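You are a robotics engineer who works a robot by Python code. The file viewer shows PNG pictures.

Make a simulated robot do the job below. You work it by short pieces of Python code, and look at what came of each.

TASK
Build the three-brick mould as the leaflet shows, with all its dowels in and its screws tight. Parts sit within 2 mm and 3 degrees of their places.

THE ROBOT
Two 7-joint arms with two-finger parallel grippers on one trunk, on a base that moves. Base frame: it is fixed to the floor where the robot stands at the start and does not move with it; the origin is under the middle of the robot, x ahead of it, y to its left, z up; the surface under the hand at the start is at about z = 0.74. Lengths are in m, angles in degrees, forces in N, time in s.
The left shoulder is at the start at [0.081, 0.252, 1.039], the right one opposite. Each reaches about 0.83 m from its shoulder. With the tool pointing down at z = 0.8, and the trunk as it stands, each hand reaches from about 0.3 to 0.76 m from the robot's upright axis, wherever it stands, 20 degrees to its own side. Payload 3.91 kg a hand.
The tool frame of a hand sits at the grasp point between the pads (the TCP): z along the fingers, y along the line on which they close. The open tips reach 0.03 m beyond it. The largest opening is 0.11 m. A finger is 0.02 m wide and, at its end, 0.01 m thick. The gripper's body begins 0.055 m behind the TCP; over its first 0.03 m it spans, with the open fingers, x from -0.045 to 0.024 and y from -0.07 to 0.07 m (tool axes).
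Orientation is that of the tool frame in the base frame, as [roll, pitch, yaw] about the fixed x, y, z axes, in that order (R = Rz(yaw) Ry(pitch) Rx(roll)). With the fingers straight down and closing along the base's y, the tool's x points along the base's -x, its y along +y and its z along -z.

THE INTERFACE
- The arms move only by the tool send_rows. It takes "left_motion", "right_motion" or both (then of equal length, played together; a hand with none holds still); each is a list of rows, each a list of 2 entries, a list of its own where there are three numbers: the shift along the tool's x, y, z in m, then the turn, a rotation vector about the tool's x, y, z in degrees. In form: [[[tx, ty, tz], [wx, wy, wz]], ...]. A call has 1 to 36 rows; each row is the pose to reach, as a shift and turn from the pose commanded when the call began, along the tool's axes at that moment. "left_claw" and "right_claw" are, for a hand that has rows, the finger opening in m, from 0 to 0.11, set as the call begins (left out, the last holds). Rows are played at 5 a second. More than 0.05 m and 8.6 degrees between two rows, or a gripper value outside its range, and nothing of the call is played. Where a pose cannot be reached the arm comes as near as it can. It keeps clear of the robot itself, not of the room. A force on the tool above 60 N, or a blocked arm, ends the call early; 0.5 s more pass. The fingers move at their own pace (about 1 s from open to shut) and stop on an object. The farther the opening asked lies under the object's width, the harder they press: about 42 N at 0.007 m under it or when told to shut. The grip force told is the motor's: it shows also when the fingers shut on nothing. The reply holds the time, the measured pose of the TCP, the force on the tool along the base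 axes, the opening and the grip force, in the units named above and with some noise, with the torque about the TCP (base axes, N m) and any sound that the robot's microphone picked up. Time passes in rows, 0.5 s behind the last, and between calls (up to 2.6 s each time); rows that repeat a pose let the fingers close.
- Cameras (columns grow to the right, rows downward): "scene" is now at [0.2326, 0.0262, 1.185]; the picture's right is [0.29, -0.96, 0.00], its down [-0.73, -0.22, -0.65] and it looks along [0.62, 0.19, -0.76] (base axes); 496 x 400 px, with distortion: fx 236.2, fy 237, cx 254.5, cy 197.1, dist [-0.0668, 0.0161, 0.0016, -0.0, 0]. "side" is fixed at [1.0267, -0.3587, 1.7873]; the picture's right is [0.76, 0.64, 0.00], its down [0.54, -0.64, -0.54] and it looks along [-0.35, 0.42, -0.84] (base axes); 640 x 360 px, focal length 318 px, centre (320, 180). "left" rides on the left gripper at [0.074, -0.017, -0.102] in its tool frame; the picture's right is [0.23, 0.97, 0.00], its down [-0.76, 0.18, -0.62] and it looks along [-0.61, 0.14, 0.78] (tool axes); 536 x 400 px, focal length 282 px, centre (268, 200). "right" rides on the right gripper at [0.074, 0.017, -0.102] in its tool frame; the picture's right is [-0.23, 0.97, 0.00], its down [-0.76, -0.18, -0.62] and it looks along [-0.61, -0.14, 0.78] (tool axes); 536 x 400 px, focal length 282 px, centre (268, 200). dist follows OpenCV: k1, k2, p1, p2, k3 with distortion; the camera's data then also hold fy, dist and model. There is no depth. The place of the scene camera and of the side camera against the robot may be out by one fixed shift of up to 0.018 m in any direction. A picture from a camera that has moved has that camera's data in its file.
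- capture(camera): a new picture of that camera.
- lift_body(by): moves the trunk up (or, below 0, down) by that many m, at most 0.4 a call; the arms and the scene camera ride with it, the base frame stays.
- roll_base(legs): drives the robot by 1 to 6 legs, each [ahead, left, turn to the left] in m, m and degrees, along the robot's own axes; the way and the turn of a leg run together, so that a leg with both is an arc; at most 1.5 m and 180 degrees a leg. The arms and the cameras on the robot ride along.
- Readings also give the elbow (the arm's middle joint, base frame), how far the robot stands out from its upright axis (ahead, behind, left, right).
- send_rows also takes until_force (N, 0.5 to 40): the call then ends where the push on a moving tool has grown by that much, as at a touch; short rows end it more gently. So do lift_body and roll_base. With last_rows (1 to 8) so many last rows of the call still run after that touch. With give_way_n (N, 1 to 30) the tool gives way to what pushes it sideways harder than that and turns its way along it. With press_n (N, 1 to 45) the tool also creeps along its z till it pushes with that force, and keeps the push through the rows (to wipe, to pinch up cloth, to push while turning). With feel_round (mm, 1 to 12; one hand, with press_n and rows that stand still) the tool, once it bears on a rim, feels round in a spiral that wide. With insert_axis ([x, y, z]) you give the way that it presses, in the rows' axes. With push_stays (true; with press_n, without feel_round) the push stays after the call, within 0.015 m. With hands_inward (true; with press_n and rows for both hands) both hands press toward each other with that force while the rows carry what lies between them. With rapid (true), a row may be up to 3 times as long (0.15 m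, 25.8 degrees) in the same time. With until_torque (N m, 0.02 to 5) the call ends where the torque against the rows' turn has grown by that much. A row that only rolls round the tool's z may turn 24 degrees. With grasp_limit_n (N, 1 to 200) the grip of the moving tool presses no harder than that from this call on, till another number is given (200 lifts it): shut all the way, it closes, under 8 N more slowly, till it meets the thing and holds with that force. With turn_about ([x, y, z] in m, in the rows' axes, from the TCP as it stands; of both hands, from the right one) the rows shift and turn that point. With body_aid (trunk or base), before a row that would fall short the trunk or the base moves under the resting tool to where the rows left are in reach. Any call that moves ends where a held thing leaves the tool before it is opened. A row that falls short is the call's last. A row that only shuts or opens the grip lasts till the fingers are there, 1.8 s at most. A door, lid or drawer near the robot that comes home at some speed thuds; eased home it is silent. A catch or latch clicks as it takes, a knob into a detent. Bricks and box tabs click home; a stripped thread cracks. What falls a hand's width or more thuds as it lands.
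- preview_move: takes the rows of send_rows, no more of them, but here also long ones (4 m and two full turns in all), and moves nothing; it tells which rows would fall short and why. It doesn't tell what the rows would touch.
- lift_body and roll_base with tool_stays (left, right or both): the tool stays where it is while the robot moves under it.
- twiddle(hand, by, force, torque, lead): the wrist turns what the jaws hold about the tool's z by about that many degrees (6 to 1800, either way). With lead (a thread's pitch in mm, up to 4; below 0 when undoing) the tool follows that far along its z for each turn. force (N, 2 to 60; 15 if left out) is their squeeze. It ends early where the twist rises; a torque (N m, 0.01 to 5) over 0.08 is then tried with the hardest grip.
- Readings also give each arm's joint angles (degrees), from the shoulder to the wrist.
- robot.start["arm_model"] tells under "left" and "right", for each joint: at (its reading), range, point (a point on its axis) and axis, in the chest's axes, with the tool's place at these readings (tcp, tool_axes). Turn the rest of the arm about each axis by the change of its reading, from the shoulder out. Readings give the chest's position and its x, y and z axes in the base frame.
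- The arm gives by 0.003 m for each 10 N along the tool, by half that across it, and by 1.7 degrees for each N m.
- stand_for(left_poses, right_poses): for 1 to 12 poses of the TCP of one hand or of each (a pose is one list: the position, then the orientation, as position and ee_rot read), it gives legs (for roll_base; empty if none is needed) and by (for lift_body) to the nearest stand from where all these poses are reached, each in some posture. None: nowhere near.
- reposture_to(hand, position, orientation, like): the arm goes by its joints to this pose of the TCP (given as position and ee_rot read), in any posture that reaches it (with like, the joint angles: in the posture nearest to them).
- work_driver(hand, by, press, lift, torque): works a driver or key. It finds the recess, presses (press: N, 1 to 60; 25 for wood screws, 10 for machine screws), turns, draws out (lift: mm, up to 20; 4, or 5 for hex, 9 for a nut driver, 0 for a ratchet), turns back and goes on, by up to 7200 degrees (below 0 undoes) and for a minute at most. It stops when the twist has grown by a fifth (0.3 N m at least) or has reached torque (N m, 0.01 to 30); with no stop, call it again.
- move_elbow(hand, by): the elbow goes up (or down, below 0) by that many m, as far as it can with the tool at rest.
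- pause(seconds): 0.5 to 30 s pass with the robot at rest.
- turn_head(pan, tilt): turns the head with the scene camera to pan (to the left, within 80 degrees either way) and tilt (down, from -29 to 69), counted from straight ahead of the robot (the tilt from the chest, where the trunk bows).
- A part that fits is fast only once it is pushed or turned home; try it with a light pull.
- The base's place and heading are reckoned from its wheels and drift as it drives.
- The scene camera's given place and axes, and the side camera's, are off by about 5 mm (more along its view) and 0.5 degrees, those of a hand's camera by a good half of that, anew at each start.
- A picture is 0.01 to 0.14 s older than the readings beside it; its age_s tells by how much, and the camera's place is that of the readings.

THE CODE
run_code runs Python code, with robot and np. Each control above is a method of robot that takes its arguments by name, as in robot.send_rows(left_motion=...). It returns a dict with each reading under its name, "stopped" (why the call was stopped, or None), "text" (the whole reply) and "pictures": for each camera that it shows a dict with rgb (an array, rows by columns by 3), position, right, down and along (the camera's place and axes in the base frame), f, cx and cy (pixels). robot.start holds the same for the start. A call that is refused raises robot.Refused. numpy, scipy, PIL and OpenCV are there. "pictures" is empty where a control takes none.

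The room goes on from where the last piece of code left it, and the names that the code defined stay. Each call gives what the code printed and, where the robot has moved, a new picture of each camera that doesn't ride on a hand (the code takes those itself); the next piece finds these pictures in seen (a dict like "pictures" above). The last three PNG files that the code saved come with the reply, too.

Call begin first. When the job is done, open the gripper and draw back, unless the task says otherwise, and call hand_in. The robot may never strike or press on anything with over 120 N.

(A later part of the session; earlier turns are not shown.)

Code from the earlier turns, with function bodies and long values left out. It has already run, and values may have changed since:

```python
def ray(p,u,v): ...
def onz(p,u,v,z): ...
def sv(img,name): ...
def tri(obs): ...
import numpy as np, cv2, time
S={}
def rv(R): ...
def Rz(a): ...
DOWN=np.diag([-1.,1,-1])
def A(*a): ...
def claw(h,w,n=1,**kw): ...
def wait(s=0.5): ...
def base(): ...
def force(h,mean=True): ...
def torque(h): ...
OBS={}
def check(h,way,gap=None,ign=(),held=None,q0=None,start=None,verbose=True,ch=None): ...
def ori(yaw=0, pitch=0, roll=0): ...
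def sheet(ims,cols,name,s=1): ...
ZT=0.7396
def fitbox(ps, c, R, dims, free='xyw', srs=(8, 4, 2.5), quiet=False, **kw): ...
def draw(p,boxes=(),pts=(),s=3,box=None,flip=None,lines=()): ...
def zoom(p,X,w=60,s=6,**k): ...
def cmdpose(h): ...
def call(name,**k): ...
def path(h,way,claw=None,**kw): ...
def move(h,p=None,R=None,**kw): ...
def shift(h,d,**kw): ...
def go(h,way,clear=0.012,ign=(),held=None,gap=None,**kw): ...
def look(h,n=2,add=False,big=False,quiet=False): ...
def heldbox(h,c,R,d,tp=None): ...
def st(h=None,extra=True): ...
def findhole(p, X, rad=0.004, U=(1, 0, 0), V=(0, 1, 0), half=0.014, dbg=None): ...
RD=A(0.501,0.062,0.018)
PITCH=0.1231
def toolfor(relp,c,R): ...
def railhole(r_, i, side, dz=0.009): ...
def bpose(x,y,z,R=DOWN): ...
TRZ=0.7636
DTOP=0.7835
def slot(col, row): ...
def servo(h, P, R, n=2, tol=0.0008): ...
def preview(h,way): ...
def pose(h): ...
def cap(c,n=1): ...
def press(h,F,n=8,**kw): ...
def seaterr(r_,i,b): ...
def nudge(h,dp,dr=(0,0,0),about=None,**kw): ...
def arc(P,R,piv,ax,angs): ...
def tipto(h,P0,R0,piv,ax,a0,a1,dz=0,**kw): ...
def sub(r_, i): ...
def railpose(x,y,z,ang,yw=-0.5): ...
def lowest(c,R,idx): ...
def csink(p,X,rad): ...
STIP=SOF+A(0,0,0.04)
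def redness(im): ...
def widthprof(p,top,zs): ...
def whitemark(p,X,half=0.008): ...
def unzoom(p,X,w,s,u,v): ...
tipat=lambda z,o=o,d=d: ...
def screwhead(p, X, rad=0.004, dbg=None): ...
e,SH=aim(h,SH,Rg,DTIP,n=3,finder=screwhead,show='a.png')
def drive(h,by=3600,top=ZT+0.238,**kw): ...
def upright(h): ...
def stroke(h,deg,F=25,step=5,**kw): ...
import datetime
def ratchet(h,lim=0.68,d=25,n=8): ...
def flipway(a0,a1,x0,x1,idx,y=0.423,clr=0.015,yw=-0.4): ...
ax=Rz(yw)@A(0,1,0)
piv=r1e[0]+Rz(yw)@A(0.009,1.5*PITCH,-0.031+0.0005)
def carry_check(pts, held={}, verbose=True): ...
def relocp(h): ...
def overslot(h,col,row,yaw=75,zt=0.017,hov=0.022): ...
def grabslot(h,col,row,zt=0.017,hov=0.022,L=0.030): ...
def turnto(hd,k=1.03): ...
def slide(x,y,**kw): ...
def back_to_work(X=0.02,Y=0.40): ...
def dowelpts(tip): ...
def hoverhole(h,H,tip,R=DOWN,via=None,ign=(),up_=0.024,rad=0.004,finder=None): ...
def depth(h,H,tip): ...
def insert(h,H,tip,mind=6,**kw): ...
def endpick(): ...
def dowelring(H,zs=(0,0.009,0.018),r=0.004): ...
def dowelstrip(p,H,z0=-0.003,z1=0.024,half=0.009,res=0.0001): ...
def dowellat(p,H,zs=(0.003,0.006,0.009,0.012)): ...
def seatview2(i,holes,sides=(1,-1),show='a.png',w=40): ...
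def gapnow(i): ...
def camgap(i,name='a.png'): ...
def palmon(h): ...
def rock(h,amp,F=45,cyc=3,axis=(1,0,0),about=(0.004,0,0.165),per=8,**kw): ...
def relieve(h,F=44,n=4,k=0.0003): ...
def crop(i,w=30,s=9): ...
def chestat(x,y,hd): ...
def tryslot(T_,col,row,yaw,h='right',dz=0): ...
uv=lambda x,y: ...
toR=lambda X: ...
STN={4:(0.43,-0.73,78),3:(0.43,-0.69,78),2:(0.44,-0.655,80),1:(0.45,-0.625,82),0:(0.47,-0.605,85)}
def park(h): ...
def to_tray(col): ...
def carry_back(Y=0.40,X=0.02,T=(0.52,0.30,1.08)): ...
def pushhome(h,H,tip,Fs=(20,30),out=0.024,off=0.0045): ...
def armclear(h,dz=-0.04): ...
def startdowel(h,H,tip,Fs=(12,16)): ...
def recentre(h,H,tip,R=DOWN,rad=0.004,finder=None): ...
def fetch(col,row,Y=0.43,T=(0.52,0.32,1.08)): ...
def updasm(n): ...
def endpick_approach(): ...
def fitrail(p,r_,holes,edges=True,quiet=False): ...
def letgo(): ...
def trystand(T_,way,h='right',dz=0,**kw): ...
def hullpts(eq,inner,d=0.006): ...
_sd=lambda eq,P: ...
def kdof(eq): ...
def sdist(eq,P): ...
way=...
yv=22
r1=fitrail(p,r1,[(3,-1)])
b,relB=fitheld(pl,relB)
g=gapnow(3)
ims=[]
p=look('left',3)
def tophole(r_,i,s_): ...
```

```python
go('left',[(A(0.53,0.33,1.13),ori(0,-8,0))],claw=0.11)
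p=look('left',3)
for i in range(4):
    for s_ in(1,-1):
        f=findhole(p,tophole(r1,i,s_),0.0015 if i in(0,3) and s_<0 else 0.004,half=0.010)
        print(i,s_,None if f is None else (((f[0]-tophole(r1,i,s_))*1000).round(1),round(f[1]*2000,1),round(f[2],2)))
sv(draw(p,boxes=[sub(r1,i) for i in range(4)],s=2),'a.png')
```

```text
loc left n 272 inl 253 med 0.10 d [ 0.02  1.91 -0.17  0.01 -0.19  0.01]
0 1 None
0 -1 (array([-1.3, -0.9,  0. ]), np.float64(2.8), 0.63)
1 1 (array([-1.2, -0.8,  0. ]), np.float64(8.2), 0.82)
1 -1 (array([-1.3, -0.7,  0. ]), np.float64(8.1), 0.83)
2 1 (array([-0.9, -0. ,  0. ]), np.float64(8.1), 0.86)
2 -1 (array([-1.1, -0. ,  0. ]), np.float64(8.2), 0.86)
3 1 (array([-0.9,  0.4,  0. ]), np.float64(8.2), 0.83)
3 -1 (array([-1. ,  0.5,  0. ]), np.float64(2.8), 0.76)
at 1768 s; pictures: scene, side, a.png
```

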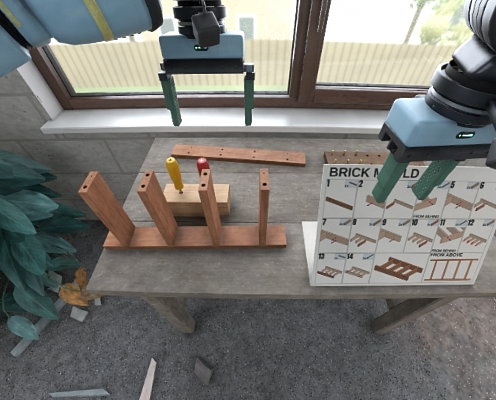

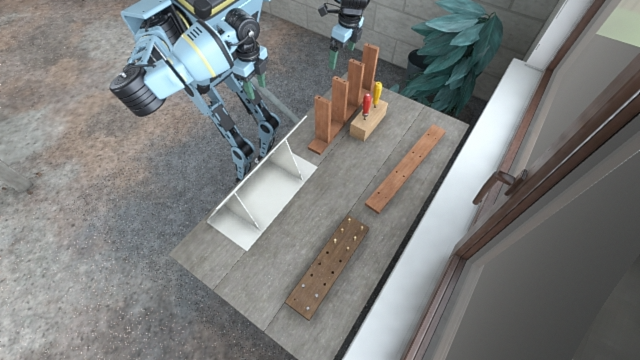

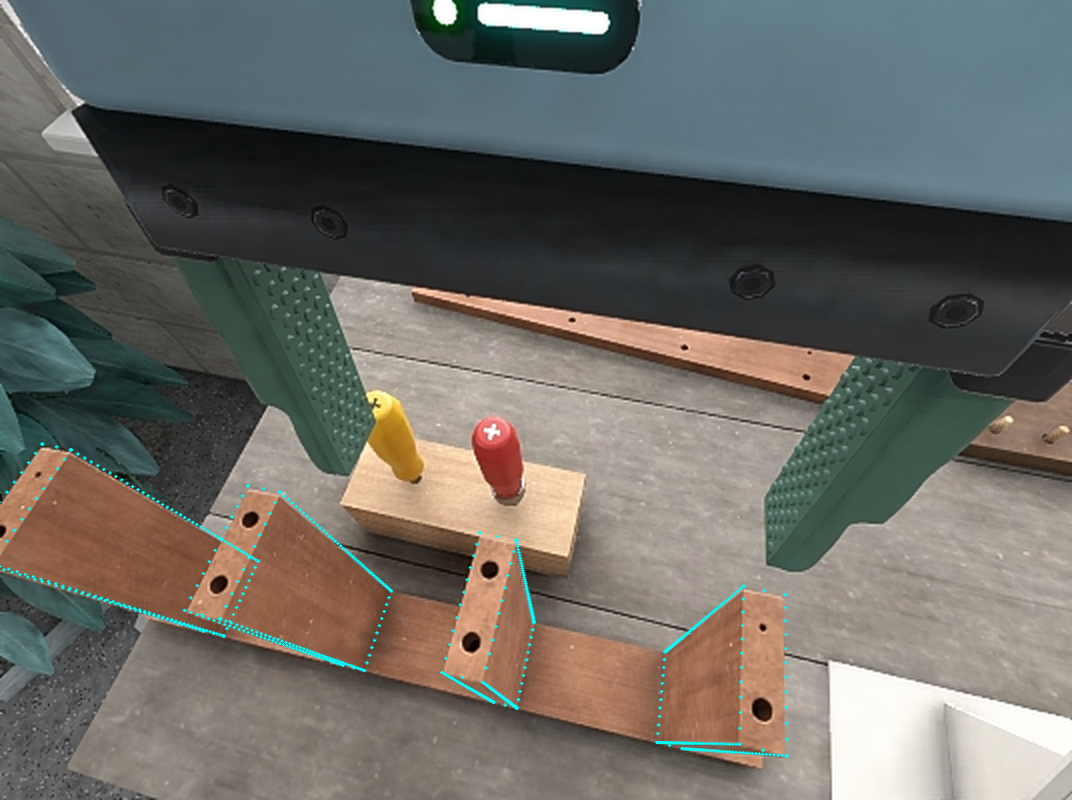

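```python
print(STIP, SH, TRZ, DTOP)
go('left',[bpose(0.42,0.30,1.12)],claw=0.05)
STN[6]=(0.38,-0.76,75); STN[7]=(0.37,-0.78,72)
to_tray(6)
T=slot(6,0); Rg=ori(75); SV=[]
for P_ in (T+A(-0.01,-0.03,0.10),T+A(0.03,0.03,0.09)):
    go('right',[(P_,Rg)],claw=0.024); SV.append(look('right',3))
sheet([zoom(q_,T,40,8,pts=[T,T-A(0,0,0.02)]) for q_ in SV],2,'a.png')
```

```text
[-0.0002  0.      0.0605] [0.4835 0.6059 0.9961] 0.7636 0.7835
  carry [(('left', 'leaflet'), 0.065), (('right', 'leaflet'), 0.068), (('left', 'piece'), 0.109), (('left', 'p1'), 0.109)]
  coarse z 31.4 ang 0.00 [-1. 14. -0.]
  loc right n 322 inl 303 med 0.06 d [-0.15 -0.13 -1.21  0.02 -0.11  0.3 ]
  drift [-1.8 10.9  0.3]
  coarse z 34.2 ang 0.00 [-4.  4. -0.]
  loc right n 330 inl 326 med 0.05 d [ 0.27  0.18 -0.39  0.03 -0.01 -0.22]
  drift [-5.7  5.5 -0.2]
base [ 0.3806 -0.7391 73.8722]
  loc right n 242 inl 242 med 0.04 d [ 0.74  0.6  -0.39 -0.13 -0.09  0.04]
  loc right n 160 inl 160 med 0.04 d [ 0.92  0.69 -1.05 -0.09 -0.14  0.11]
at 1793 s; pictures: scene, side, a.png
```

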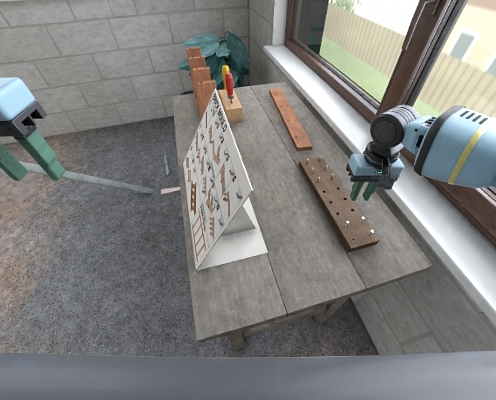

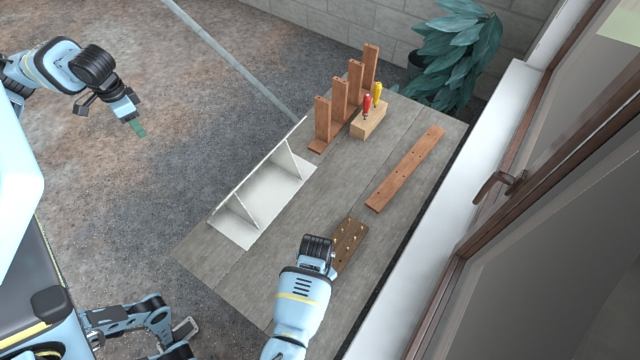

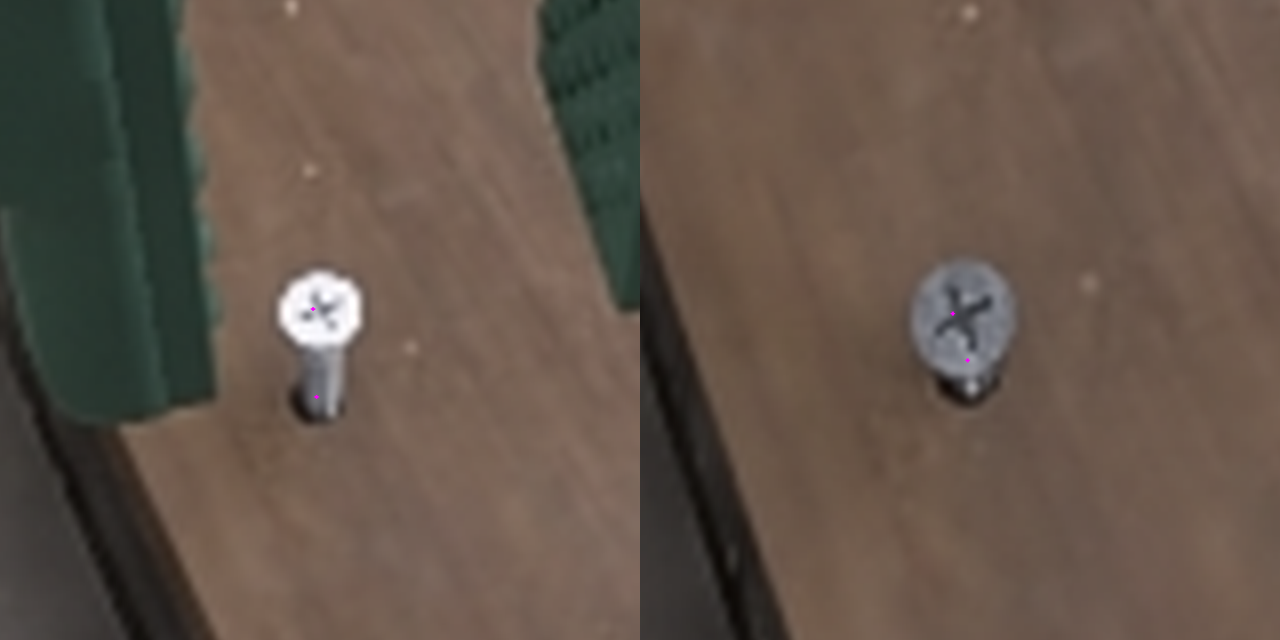

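```python
hd_,e=tri([(SV[0],*unzoom(SV[0],T,40,8,321,310)),(SV[1],*unzoom(SV[1],T,40,8,323,318))]); print(hd_,e,(hd_-T)*1000)
print(onz(SV[0],*unzoom(SV[0],T,40,8,318,400),TRZ)-T,onz(SV[1],*unzoom(SV[1],T,40,8,327,376),TRZ)-T)
```

```text
[ 0.7973 -0.2936  0.784 ] [0.0, 0.0] [ 0.564 -0.758  0.499]
[-0.     -0.0005 -0.0199] [-0.0005 -0.0011 -0.0199]
at 1793 s; pictures: none, as the robot has not moved
```

```python
def pickscrew(h,T,yaw=80,zt=0.0205,hov=0.022):
    Rg=ori(yaw); P=T+A(0,0,zt)
    go(h,[(P+A(0,0,hov+0.02),Rg)],claw=0.024,clear=0.008); move(h,P+A(0,0,hov),Rg,step=0.012,hold=1)
    servo(h,P+A(0,0,hov),Rg,n=3,tol=0.0007)
    r=shift(h,[0,0,-hov],step=0.006,until_force=4,hold=1)
    if r['stopped']: st(h); raise RuntimeError('touched')
    p=look(h,3,quiet=True); tp,tR=p.get('tcpt',p['tcp']); top=tR.T@(T-tp); print('  top in tool',(top*1000).round(1),'n',p.get('locn'))
    claw(h,0,2); st(h,False)
    shift(h,[0,0,0.026],step=0.004); st(h,False); shift(h,[0,0,0.06],step=0.015,hold=2); st(h,False)
    tip=A(top[0],0,top[2]+0.040); p=cap(h,3); tp,tR=p['tcp']
    sv(zoom(p,tp+tR@(tip-A(0,0,0.015)),40,9,pts=[tp+tR@(tip-A(0,0,z)) for z in(0,0.01,0.02,0.03,0.04)]),'a.png')
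    return tip
STIP=pickscrew('right',hd_); print(STIP)
```

```text
servo err [-1.2  0.1  0.1] [0.13 0.12 0.12] 143
  servo err [-0.5 -0.2  0.2] [0.09 0.14 0.16] 142
  top in tool [ 0.3  0.3 20.2] n 103
right p [ 0.7952 -0.2928  0.8029] z [ 0.002 -0.    -1.   ] y [-0.984  0.178 -0.002] F [ 0.3  0.2 -0. ] T [-0.    0.01  0.  ] gap 0.0065 gf 42.1
right p [ 0.7961 -0.2937  0.8305] z [ 0.002 -0.    -1.   ] y [-0.984  0.179 -0.002] F [-1.2  0.5 -0.8] T [ 0.03  0.03 -0.02] gap 0.0065 gf 42.5
right p [ 0.7972 -0.2936  0.8899] z [ 0.002 -0.    -1.   ] y [-0.984  0.178 -0.002] F [-0.2  0.1 -0. ] T [-0.01  0.01 -0.02] gap 0.0065 gf 42.2
[0.0003 0.     0.0602]
at 1801 s; pictures: scene, side, a.png
```

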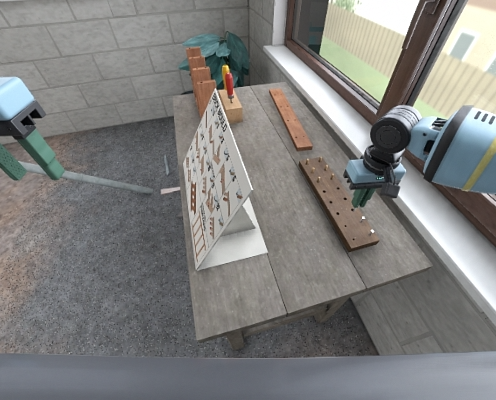

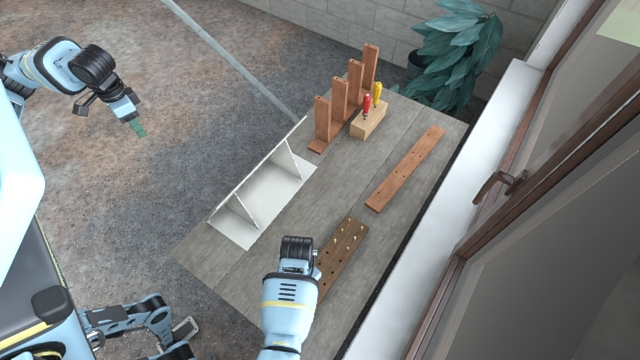

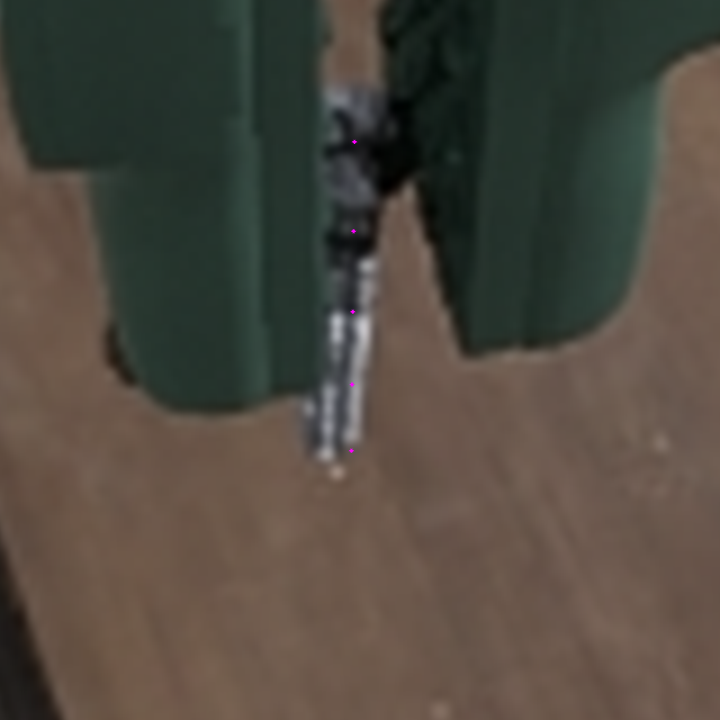

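```python
p=cap('right',3); tp,tR=p['tcp']; Xc=tp+tR@(STIP-A(0,0,0.015))
o,d=ray(p,*unzoom(p,Xc,40,9,331,468)); o=tR.T@(o-tp); d=tR.T@d; STIPm=o+d*(STIP[2]-o[2])/d[2]; print('tip',STIPm)
p=carry_back(Y=0.34,X=-0.02,T=(0.52,0.22,1.12))
r1=fitbox([p],*r1,'xyw',srs=(5,2.5)); updasm(4); sv(draw(p,boxes=[r1]+[sub(r1,i) for i in range(4)],s=2),'a.png')
go('right',[bpose(0.45,-0.25,1.13)]); st()
```

```text
tip [0.0013 0.0016 0.0602]
  carry [(('left', 'leaflet'), 0.066), (('right', 'leaflet'), 0.069), (('left', 'piece'), 0.11), (('left', 'p1'), 0.11)]
  coarse z 33.0 ang 1.50 [-3.  9. -0.]
  loc right n 292 inl 292 med 0.05 d [-1.11  1.    0.49 -0.08 -0.06 -0.21]
  drift [-3.3 -4.5  1.3]
base [-0.0214  0.3374 -0.025 ]
  coarse z 26.9 ang 0.00 [-0. -3. -0.]
  loc right n 233 inl 209 med 0.07 d [-1.28  0.97  1.31 -0.1  -0.08  0.18]
  drift [-1.6 -3.7  0.2]
  box c [0.5098 0.4258 0.7486] rv [ 0.   0.  91.2] dims [0.501 0.062 0.018] n 67 med 0.16 sd [0.4  0.2  0.15]
left p [0.3941 0.6338 1.1176] z [ 0.002  0.002 -1.   ] y [-0.001  1.     0.002] F [-0.5 -0.4 -0.1] T [ 0.03  0.   -0.01] gap 0.0502 gf 0.1
    q [129.2, 61.9, -84.8, 115.9, 105.6, -104.0, 56.2] elbow [0.204 0.868 1.226]
right p [0.4262 0.0842 1.1293] z [ 0.     0.005 -1.   ] y [0.003 1.    0.005] F [ 0.4 -0.8 -0.4] T [-0.03 -0.01 -0.03] gap 0.0065 gf 41.8
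    q [128.4, 51.2, -83.4, 109.0, 105.6, -103.8, 60.6] elbow [ 0.255 -0.158  1.238]
at 1824 s; pictures: scene, side, a.png
```

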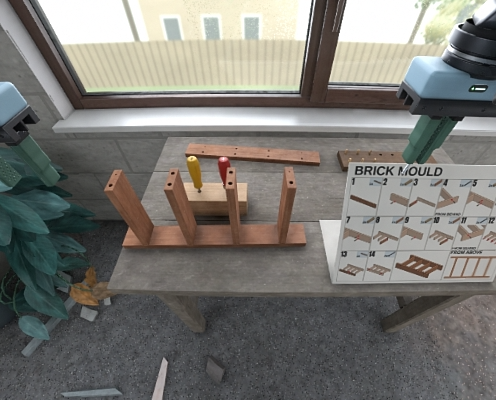

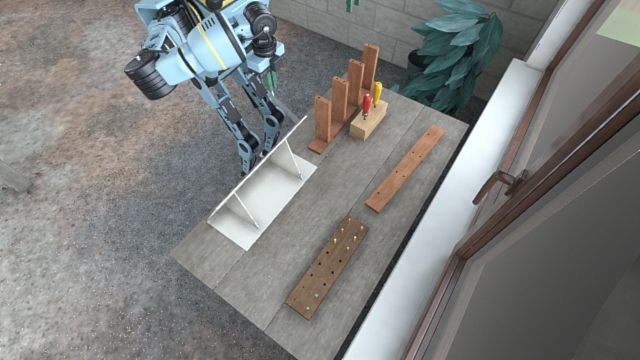

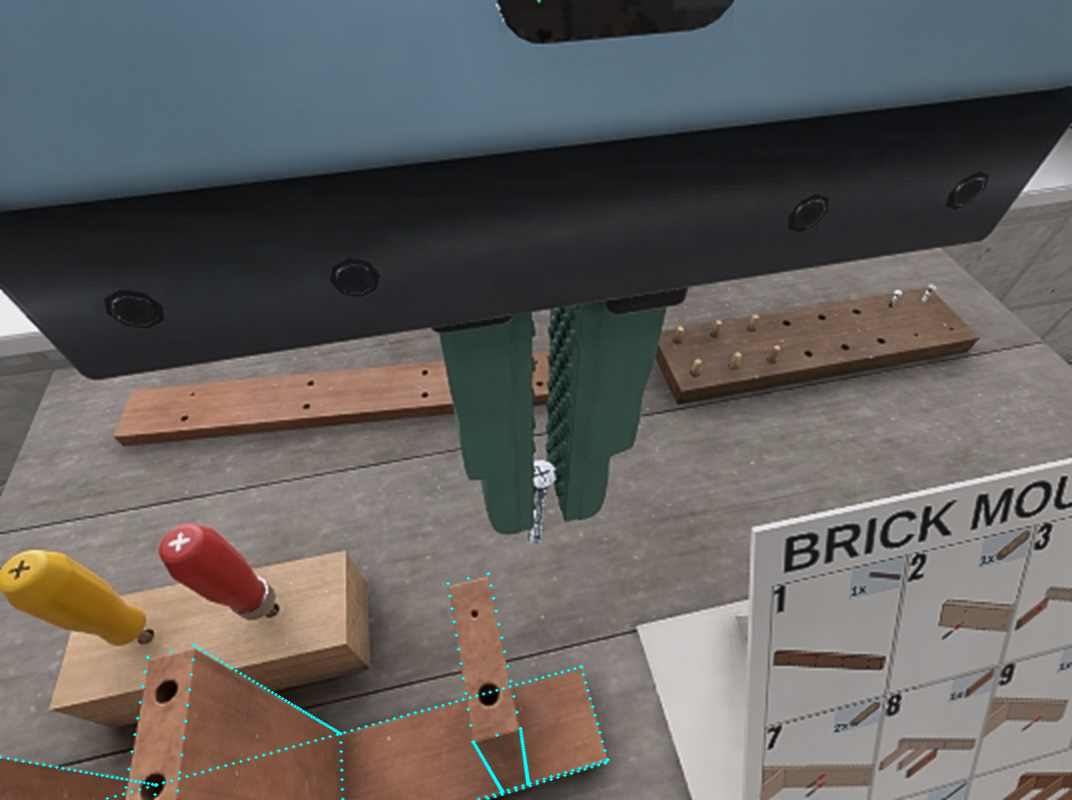

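```python
print(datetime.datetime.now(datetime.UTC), base(), S['right_finger_gap'])
print(carry_check([(-0.12,0.34,0)])); slide(-0.12,0.34); print(base())
yw=rv(r1[1])[2]-90; Rg=ori(yw); Gp=r1[0]+r1[1]@A(1.5*PITCH,0,0.208); print(yw,Gp)
go('left',[(A(0.47,0.60,1.09),Rg)],claw=0.05); p=relocp('left')
for s_ in(1,-1):
    f=findhole(p,tophole(r1,0,s_),0.0015 if s_<0 else 0.004,half=0.010); print(None if f is None else ((f[0]-tophole(r1,0,s_))*1000).round(1))
sv(draw(p,boxes=[r1]+[sub(r1,i) for i in range(4)],s=2),'a.png')
ax=Rz(yw)@A(0,-1,0); piv=r1[0]+r1[1]@A(1.5*PITCH,0.031,-0.009+0.0007)
way=[(Gp+A(0,0,0.07),Rg),(Gp,Rg)]+arc(Gp,Rg,piv,ax,np.arange(10,91,10))
print(check('left',way,ign=('piece',))); print(preview('left',way))
```

```text
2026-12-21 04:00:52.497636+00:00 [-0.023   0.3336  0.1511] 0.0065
  carry [(('right', 'leaflet'), 0.092), (('left', 'piece'), 0.11), (('left', 'p1'), 0.11), (('right', 'p3'), 0.127)]
0.09238053259923824
[-0.1189  0.3396  0.2511]
1.195865164186003 [0.506  0.6104 0.9566]
  coarse z 15.2 ang 0.00 [-1. -2. -0.]
  loc left n 8 inl 7 med 0.08 d [-0.21  0.23  0.32  0.    0.01 -0.1 ]
Traceback (most recent call last):
  File "code195", line 4, in <module>
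    go('left',[(A(0.47,0.60,1.09),Rg)],claw=0.05); p=relocp('left')
                                                     ~~~~~~^^^^^^^^
  File "code120", line 2, in relocp
    b0=base(); p=reloc(h,wide=True); print('  drift',((base()-b0)*A(1000,1000,1)).round(1)); return p
                 ~~~~~^^^^^^^^^^^^^
RuntimeError: no localisation
at 1827 s; pictures: scene, side
```

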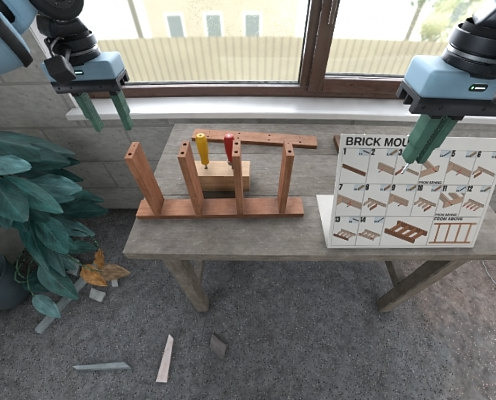

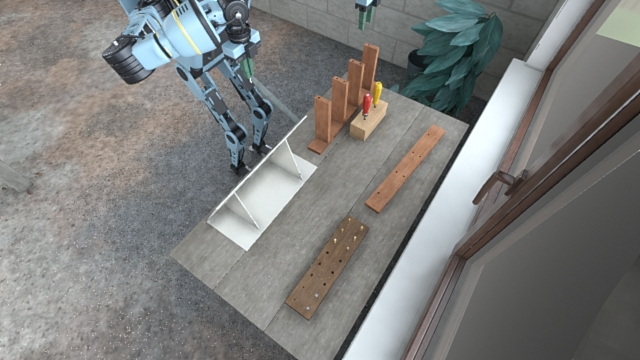

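```python
p=cap('left',3); E=[]
for i,s_ in((0,1),(0,-1),(1,1),(1,-1)):
    f=findhole(p,tophole(r1,i,s_),0.0015 if (i==0 and s_<0) else 0.004,half=0.010); print(None if f is None else ((f[0]-tophole(r1,i,s_))*1000).round(1))
    if f is not None and i==0: E.append(f[0]-tophole(r1,i,s_))
E=np.mean(E,0)
sv(draw(p,boxes=[r1]+[sub(r1,i) for i in range(4)],s=2),'a.png')
Gp=r1[0]+r1[1]@A(1.5*PITCH,0,0.208)+E
ax=Rz(yw)@A(0,-1,0); piv=r1[0]+r1[1]@A(1.5*PITCH,0.031,-0.009+0.0007)+E
way=[(Gp+A(0,0,0.07),Rg),(Gp,Rg)]+arc(Gp,Rg,piv,ax,np.arange(10,91,10))
print(check('left',way,ign=('piece',))); print(preview('left',way))
```

```text
[ 0.1 -1.1  0. ]
[ 0.  -0.7  0. ]
[-0.4 -0.7  0. ]
[-0.4 -0.9  0. ]
  check left ikfail 0 q [  61.   50. -115.  108.  -65.  -92.  127.] [('p1/body', 0.041), ('table/fing', 0.061), ('p1/fing', 0.069), ('p1/arm', 0.071)]
(np.float64(0.04118749441255293), 0, array([  60.9724,   50.0851, -114.5335,  108.1816,  -65.4342,  -92.4187,  127.4317]))
every row is in reach
at 1827 s; pictures: scene, side, a.png
```

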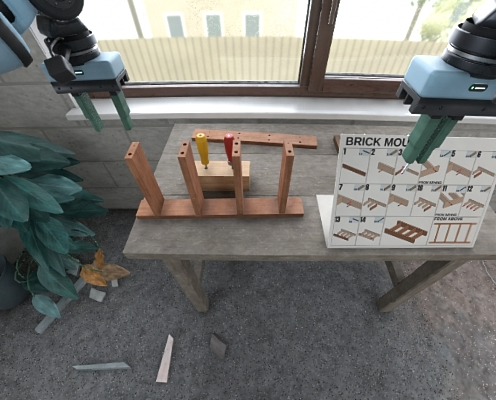

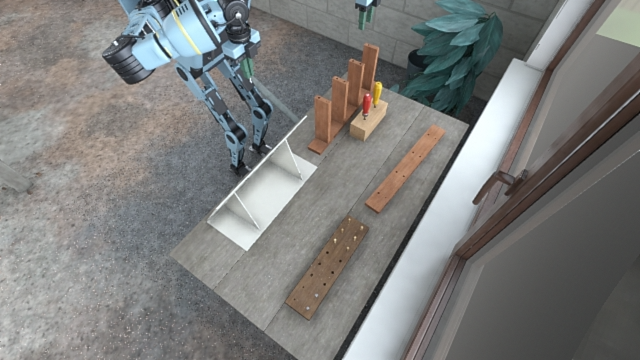

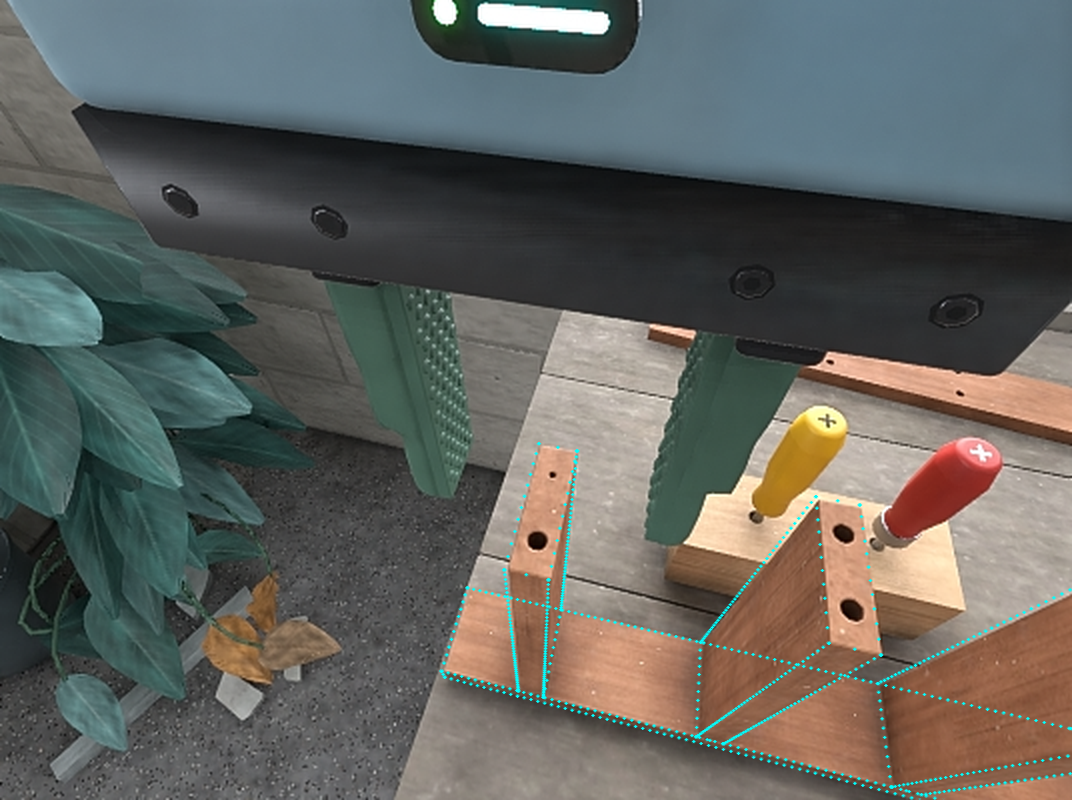

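```python
go('left',[(Gp+A(0,0,0.07),Rg)]); r=move('left',Gp,Rg,step=0.008,until_force=5); assert not r['stopped']
claw('left',0,2); wait(0.5); st('left',False)
P0,R0_=cmdpose('left')
for a0,a1 in((0,8),(8,25),(25,50),(50,75),(75,86)):
    r=tipto('left',P0,R0_,piv,ax,a0,a1)
    if r['stopped'] or np.linalg.norm(force('left'))>20 or np.linalg.norm(torque('left'))>1.5: break
```

```text
left p [0.5057 0.6091 0.9563] z [-0.003 -0.    -1.   ] y [-0.024  1.     0.   ] F [-0.1 -0.8  0.2] T [-0.04 -0.    0.16] gap 0.0181 gf 41.9
8 left p [0.4744 0.6086 0.9578] z [ 0.137  0.    -0.991] y [-0.028  1.    -0.003] F [-0.1 -0.8 -2.3] T [0.03 0.14 0.3 ] gap 0.0181 gf 42.2
25 left p [0.4125 0.6071 0.9487] z [ 0.426  0.007 -0.905] y [-0.027  1.    -0.005] F [ 0.7  1.1 -1.6] T [-0.04 -0.15  0.22] gap 0.0181 gf 42.0
50 left p [0.3296 0.6065 0.9023] z [ 0.772  0.015 -0.636] y [-0.027  1.    -0.009] F [-0.   0.9 -2.5] T [-0.3  -0.21  0.  ] gap 0.0181 gf 42.1
75 left p [0.2739 0.6043 0.8265] z [ 0.967  0.018 -0.255] y [-0.022  1.    -0.012] F [-0.3  1.8 -3.2] T [-0.26 -0.23  0.05] gap 0.0181 gf 41.9
86 left p [0.262  0.6037 0.7856] z [ 0.998  0.018 -0.063] y [-0.019  1.    -0.012] F [-0.5  1.3 -2.8] T [-0.27 -0.23  0.04] gap 0.0181 gf 41.6
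at 1843 s; pictures: scene, side
```

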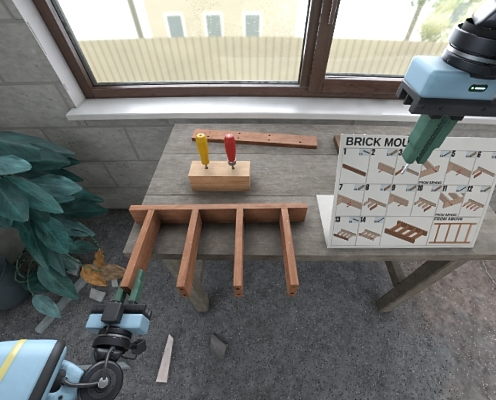

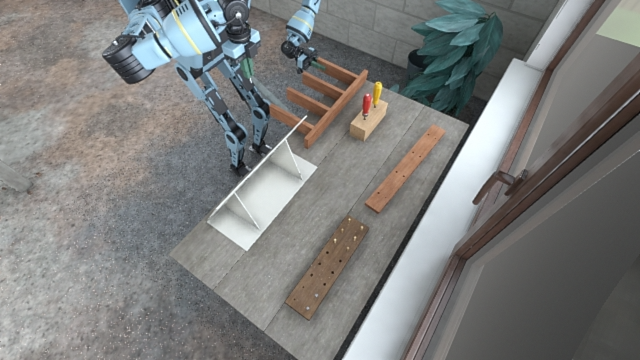

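```python
r=tipto('left',P0,R0_,piv,ax,86,89.6); wait(1.0); st('left',False)
sc=cap('scene',2); pa_=cap('left',2)
claw('left',0.022,2); wait(1.0); st('left',False); pb_=cap('left',2)
sheet([draw(pa_,s=1),draw(pb_,s=1)],2,'a.png',1.5)
print([onz(sc,u,v,ZT).round(3) for u,v in((200,253.5),(270,254))])
```

```text
89.6 left p [0.2588 0.6037 0.7725] z [ 1.     0.022 -0.001] y [-0.022  1.    -0.012] F [ 0.4 -0.1 -2.9] T [-0.28 -0.31 -0.03] gap 0.0181 gf 42.2
left p [0.2588 0.6037 0.7725] z [ 1.     0.018 -0.001] y [-0.018  1.    -0.012] F [ 0.7  0.1 -2.4] T [-0.29 -0.29  0.02] gap 0.0181 gf 42.5
left p [0.2588 0.6037 0.772 ] z [ 1.     0.02  -0.008] y [-0.02   1.    -0.002] F [0.1 0.1 0.1] T [0.01 0.   0.02] gap 0.0219 gf 0.2
[array([0.359, 0.488, 0.74 ]), array([0.358, 0.297, 0.74 ])]
at 1846 s; pictures: scene, side, a.png
```

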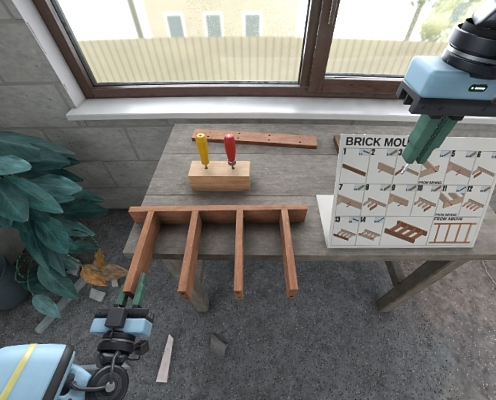

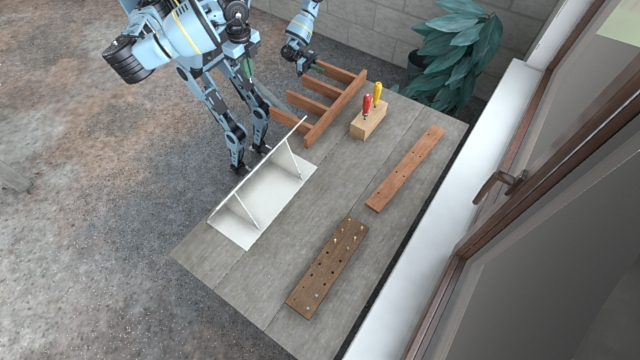

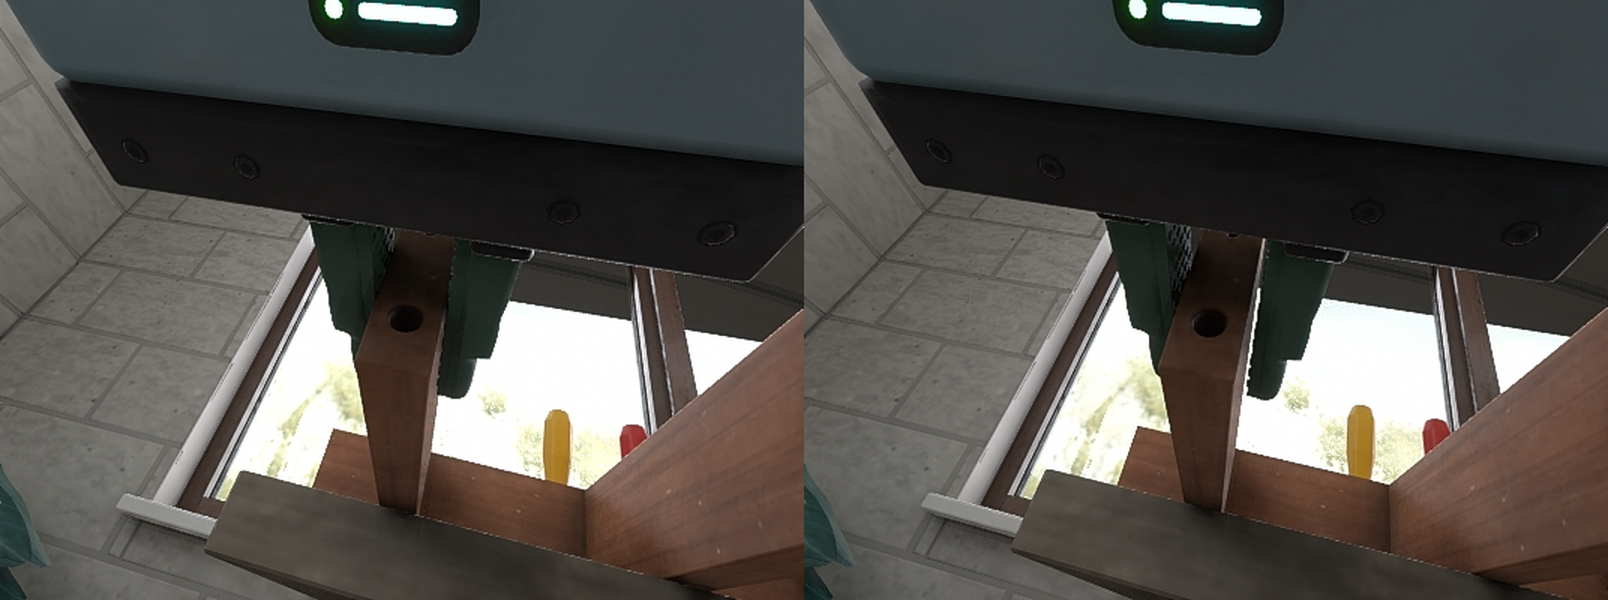

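```python
claw('left',0.05,2)
r1e=(r1[0]*A(1,1,0)+Rz(yw)@A(-0.040,0,0)+A(0,0,ZT+0.031),railpose(0,0,0,90,yw)[1],RD); r1=r1e; updasm(4)
pc,Rc=cmdpose('left')
go('left',[(pc+A(0.005,0,0.075),Rc)],ign=('piece',),step=0.012)
go('left',[(A(0.33,0.61,0.93),ori(0,65,0)),(A(0.40,0.56,1.02),ori(0,25,0)),(A(0.44,0.45,1.05),ori(0,0,0))])
call('lift_body',by=1.23-S['chest position'][2]); slide(-0.03,0.36); print(base(),S['chest position'])
go('left',[(A(0.47,0.42,1.03),ori(-15,0,0))]); p=relocp('left')
r1=fitbox([p],*r1e,'xyw'); updasm(4); yw=rv(r1[1]@railpose(0,0,0,90,0)[1].T)[2]; print('yaw',yw)
sv(draw(p,boxes=[r1]+[sub(r1,i) for i in range(4)],s=2),'a.png'); st()
```

```text
[-0.0292  0.3586  0.2511] [0.0666, 0.3228, 1.2324]
  coarse z 34.0 ang 0.00 [ 1.  1. -0.]
  loc left n 269 inl 253 med 0.06 d [-0.47 -0.34  0.41  0.05 -0.09  0.09]
  drift [ 0.6 -0.1  0.1]
  box c [0.4705 0.4242 0.7706] rv [-68.73 -70.14  70.14] dims [0.501 0.062 0.018] n 330 med 0.15 sd [0.04 0.44 0.02]
yaw 1.1664839316685904
left p [0.47   0.4203 1.029 ] z [ 0.005  0.004 -1.   ] y [0.26  0.966 0.005] F [ 0.1 -0.4 -0.3] T [0.05 0.01 0.  ] gap 0.05 gf 0.1
    q [92.6, 17.5, -73.7, 86.2, 76.8, -101.4, 50.5] elbow [0.319 0.684 1.165]
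right p [0.4179 0.1101 1.1771] z [ 0.002  0.007 -1.   ] y [0.005 1.    0.007] F [-0.6 -0.1 -0.4] T [ 0.   -0.03 -0.04] gap 0.0065 gf 42.0
    q [103.7, 45.9, -63.3, 104.1, 95.8, -114.8, 59.6] elbow [ 0.253 -0.112  1.234]
at 1857 s; pictures: scene, side, a.png
```

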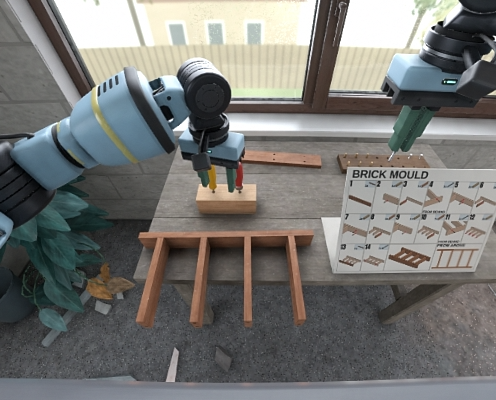

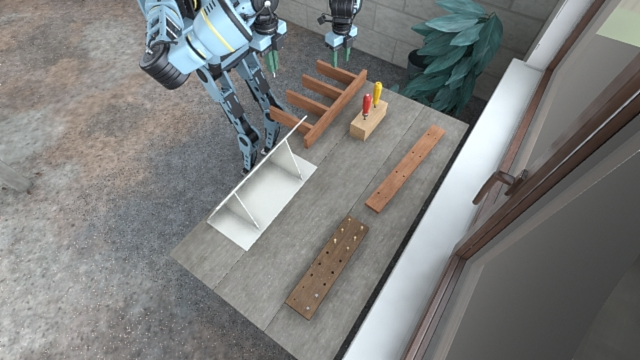

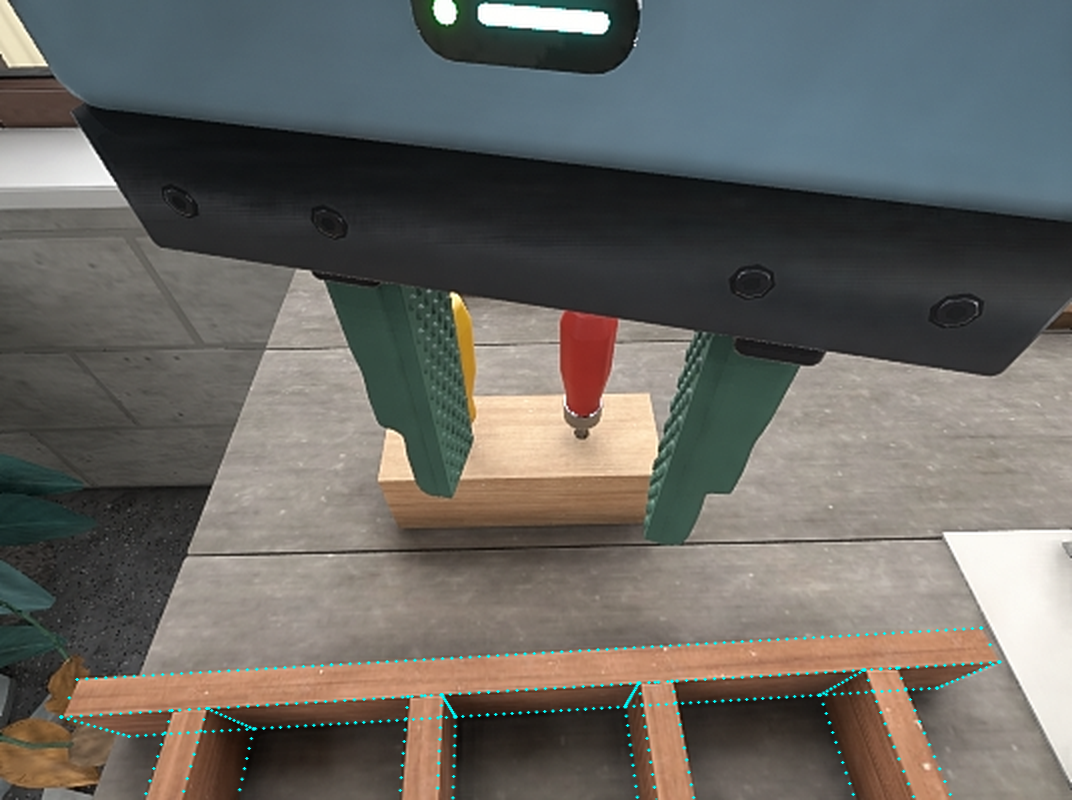

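```python
ASM=['r1','piece','p1','p2','p3']
def flipplan(h,Rg,G,r_,a0,a1,x1,clr=0.022):
    rel_=(Rg.T@(r_[0]-G),Rg.T@r_[1]); way=[]; idx=[0,1,2,3]
    for a in np.linspace(a0,a1,19):
        x=r_[0][0]+(x1-r_[0][0])*(a-a0)/(a1-a0); c,R=railpose(x,r_[0][1],0,a,yw); z=ZT+clr-lowest(c,R,idx)[0]
        way.append(toolfor(rel_,A(x,r_[0][1],z),R))
    Hb=np.vstack([heldbox(h,*r_,tp=(G,Rg))]+[heldbox(h,*sub(r_,i),tp=(G,Rg)) for i in idx])
    return rel_,way,Hb
for tl in(20,12):
    Rg=Rz(yw)@ori(-90,0,-tl); G=r1[0]+A(0,0.0084*np.tan(np.radians(tl)),0.0084)
    app=[(G-Rg[:,2]*0.14,Rg),(G,Rg)]
    d,f,q=check('left',app,gap=0.045,ign=('r1','table'))
    rel_,way,HB=flipplan('left',Rg,G,r1,90,180,0.505)
    check('left',way,held=HB,ign=ASM,start=(G,Rg),q0=q,gap=0.018); print(preview('left',app+way))
```

```text
check left ikfail 0 q [ 70.  21. -80.  71.  74. -61. -43.] [('p1/body', 0.02), ('p1/fing', 0.023), ('p1/cam', 0.032), ('p2/fing', 0.036)]
  check left ikfail 0 q [ 61.  34. -80. 110. -42. -55.   4.] [('table/held', 0.011), ('table/fing', 0.019), ('block/body', 0.043), ('leaflet/held', 0.045)]
every row is in reach
  check left ikfail 0 q [ 73.  18. -84.  70.  70. -66. -37.] [('p1/body', 0.026), ('p1/fing', 0.03), ('p2/body', 0.038), ('p2/fing', 0.038)]
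  check left ikfail 0 q [ 72.  31. -94. 110. -38. -72.  10.] [('table/held', 0.011), ('table/fing', 0.019), ('block/body', 0.043), ('leaflet/held', 0.045)]
every row is in reach
at 1857 s; pictures: scene, side
```

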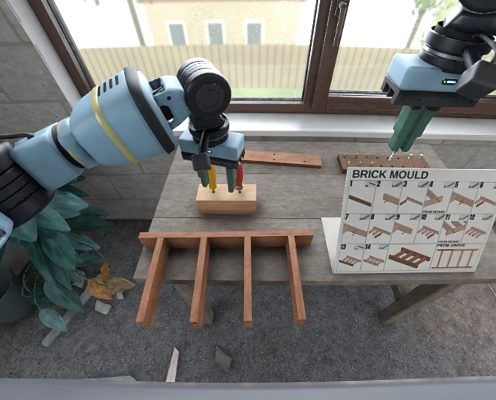

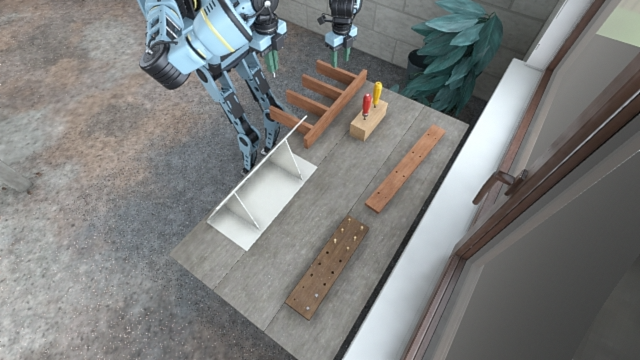

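```python
tl=15; Rg=Rz(yw)@ori(-90,0,-tl); G=r1[0]+A(0,0.0084*np.tan(np.radians(tl)),0.0084)
go('left',[(G-Rg[:,2]*0.14,Rg),(G-Rg[:,2]*0.07,Rg)],claw=0.045)
r=move('left',G,Rg,step=0.006,until_force=4); assert not r['stopped']
claw('left',0,2); wait(0.5); st('left',False)
tp=pose('left'); relR,way,HB=flipplan('left',tp[1],tp[0],r1,90,180,0.505); relR[0][1]=0; print(relR)
r=path('left',way[:1],step=0.004,hold=3); st('left',False)
p=cap('left',2); tp=p['tcp']; rn=(tp[0]+tp[1]@relR[0],tp[1]@relR[1],RD); sv(draw(p,boxes=[rn]+[sub(rn,i) for i in range(4)],s=2),'a.png')
```

```text
left p [0.4696 0.4268 0.7788] z [ 0.005 -0.255 -0.967] y [ 1.    0.02 -0.  ] F [ 0.6 -0.3  0. ] T [ 0.07 -0.05 -0.03] gap 0.0181 gf 42.0
(array([-0.0005,  0.    ,  0.0086]), array([[ 0.9668,  0.2554, -0.0004],
       [-0.0004, -0.    , -1.    ],
       [-0.2554,  0.9668,  0.0001]]))
left p [0.4686 0.426  0.7987] z [ 0.007 -0.252 -0.968] y [1.    0.02  0.002] F [-0.1  0.  -9.7] T [ 0.02 -0.77 -0.03] gap 0.0181 gf 42.2
at 1868 s; pictures: scene, side, a.png
```

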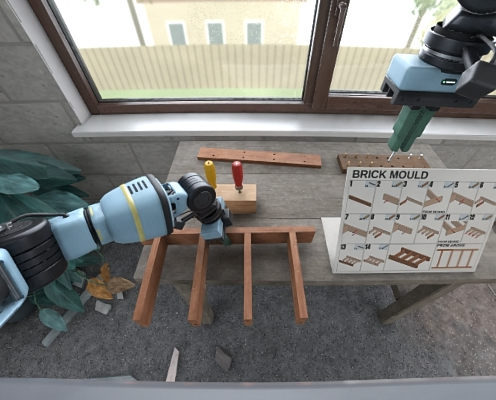

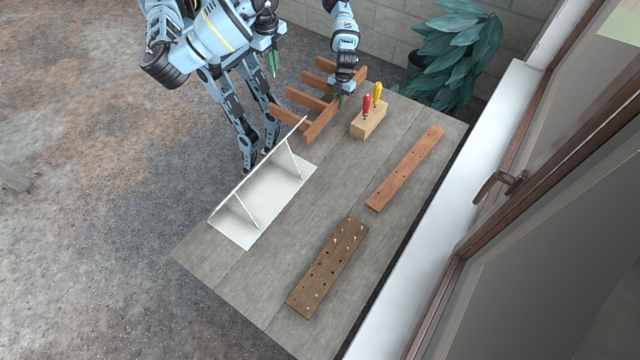

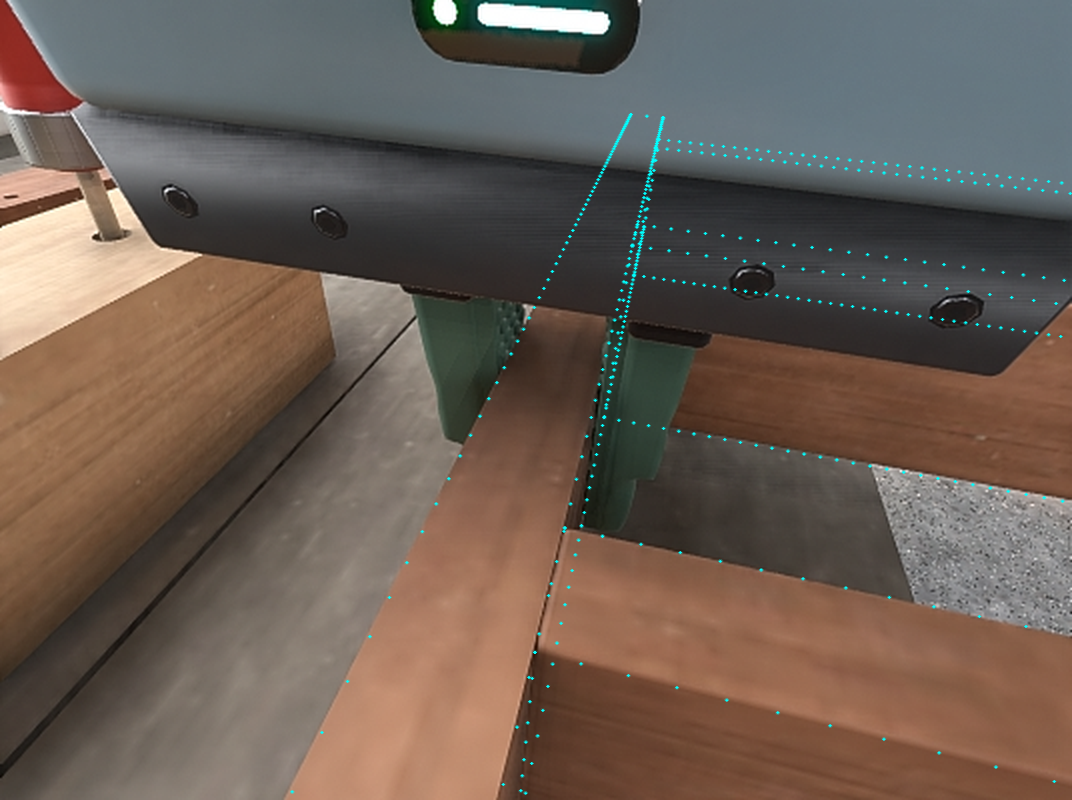

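```python
r=path('left',way[1:],hold=3,step=0.015,astep=4); st('left'); assert not r['stopped']
for k in ASM: OBS.pop(k,None)
def heldrail(h): tp=pose(h); return (tp[0]+tp[1]@relR[0],tp[1]@relR[1],RD)
slide(0.05,0.37,tool_stays='left'); print(base()); st()
rn=heldrail('left'); print(rn[0],rv(rn[1]@railpose(0,0,0,180,yw)[1].T))
go('right',[(A(0.47,0.20,1.15),DOWN)]); p=relocp('right')
rn=fitbox([p],*heldrail('left'),'xyzw',srs=(6,3)); print(heldrail('left')[0]); sv(draw(p,boxes=[rn]+[sub(rn,i) for i in range(4)],s=2),'a.png')
```

```text
left p [0.497  0.426  0.9901] z [ 0.972 -0.236 -0.003] y [ 0.003 -0.001  1.   ] F [  0.5  -0.2 -10.2] T [ 0.01  0.02 -0.01] gap 0.0181 gf 42.4
    q [68.3, 32.6, -89.9, 110.4, -39.2, -66.5, 7.8] elbow [0.236 0.765 1.049]
[0.0483 0.3708 0.0411]
left p [0.4982 0.4253 0.9897] z [ 0.972 -0.236 -0.002] y [ 0.001 -0.002  1.   ] F [  0.    0.  -10.4] T [-0.    0.03  0.01] gap 0.0181 gf 41.9
    q [63.0, 32.8, -93.4, 121.4, -44.6, -77.3, 3.0] elbow [0.294 0.779 1.029]
right p [0.498  0.1209 1.1766] z [-0.002  0.009 -1.   ] y [0.006 1.    0.009] F [-0.   1.2  0.5] T [0.05 0.02 0.  ] gap 0.0065 gf 41.4
    q [103.6, 45.9, -63.4, 104.1, 95.7, -114.7, 59.5] elbow [ 0.329 -0.103  1.23 ]
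[0.5065 0.4228 0.9897] [ 0.0953  0.0731 -0.0253]
  coarse z 27.0 ang 0.00 [-0. -1. -0.]
  loc right n 114 inl 104 med 0.07 d [-0.42  1.13 -1.77 -0.07 -0.04 -0.01]
  drift [-0.4  0.2 -0. ]
  box c [0.5042 0.4243 0.989 ] rv [-125.87 -128.51   -0.03] dims [0.501 0.062 0.018] n 117 med 0.13 sd [0.24 0.19 0.55 0.04]
[0.506  0.4227 0.9894]
at 1881 s; pictures: scene, side, a.png
```

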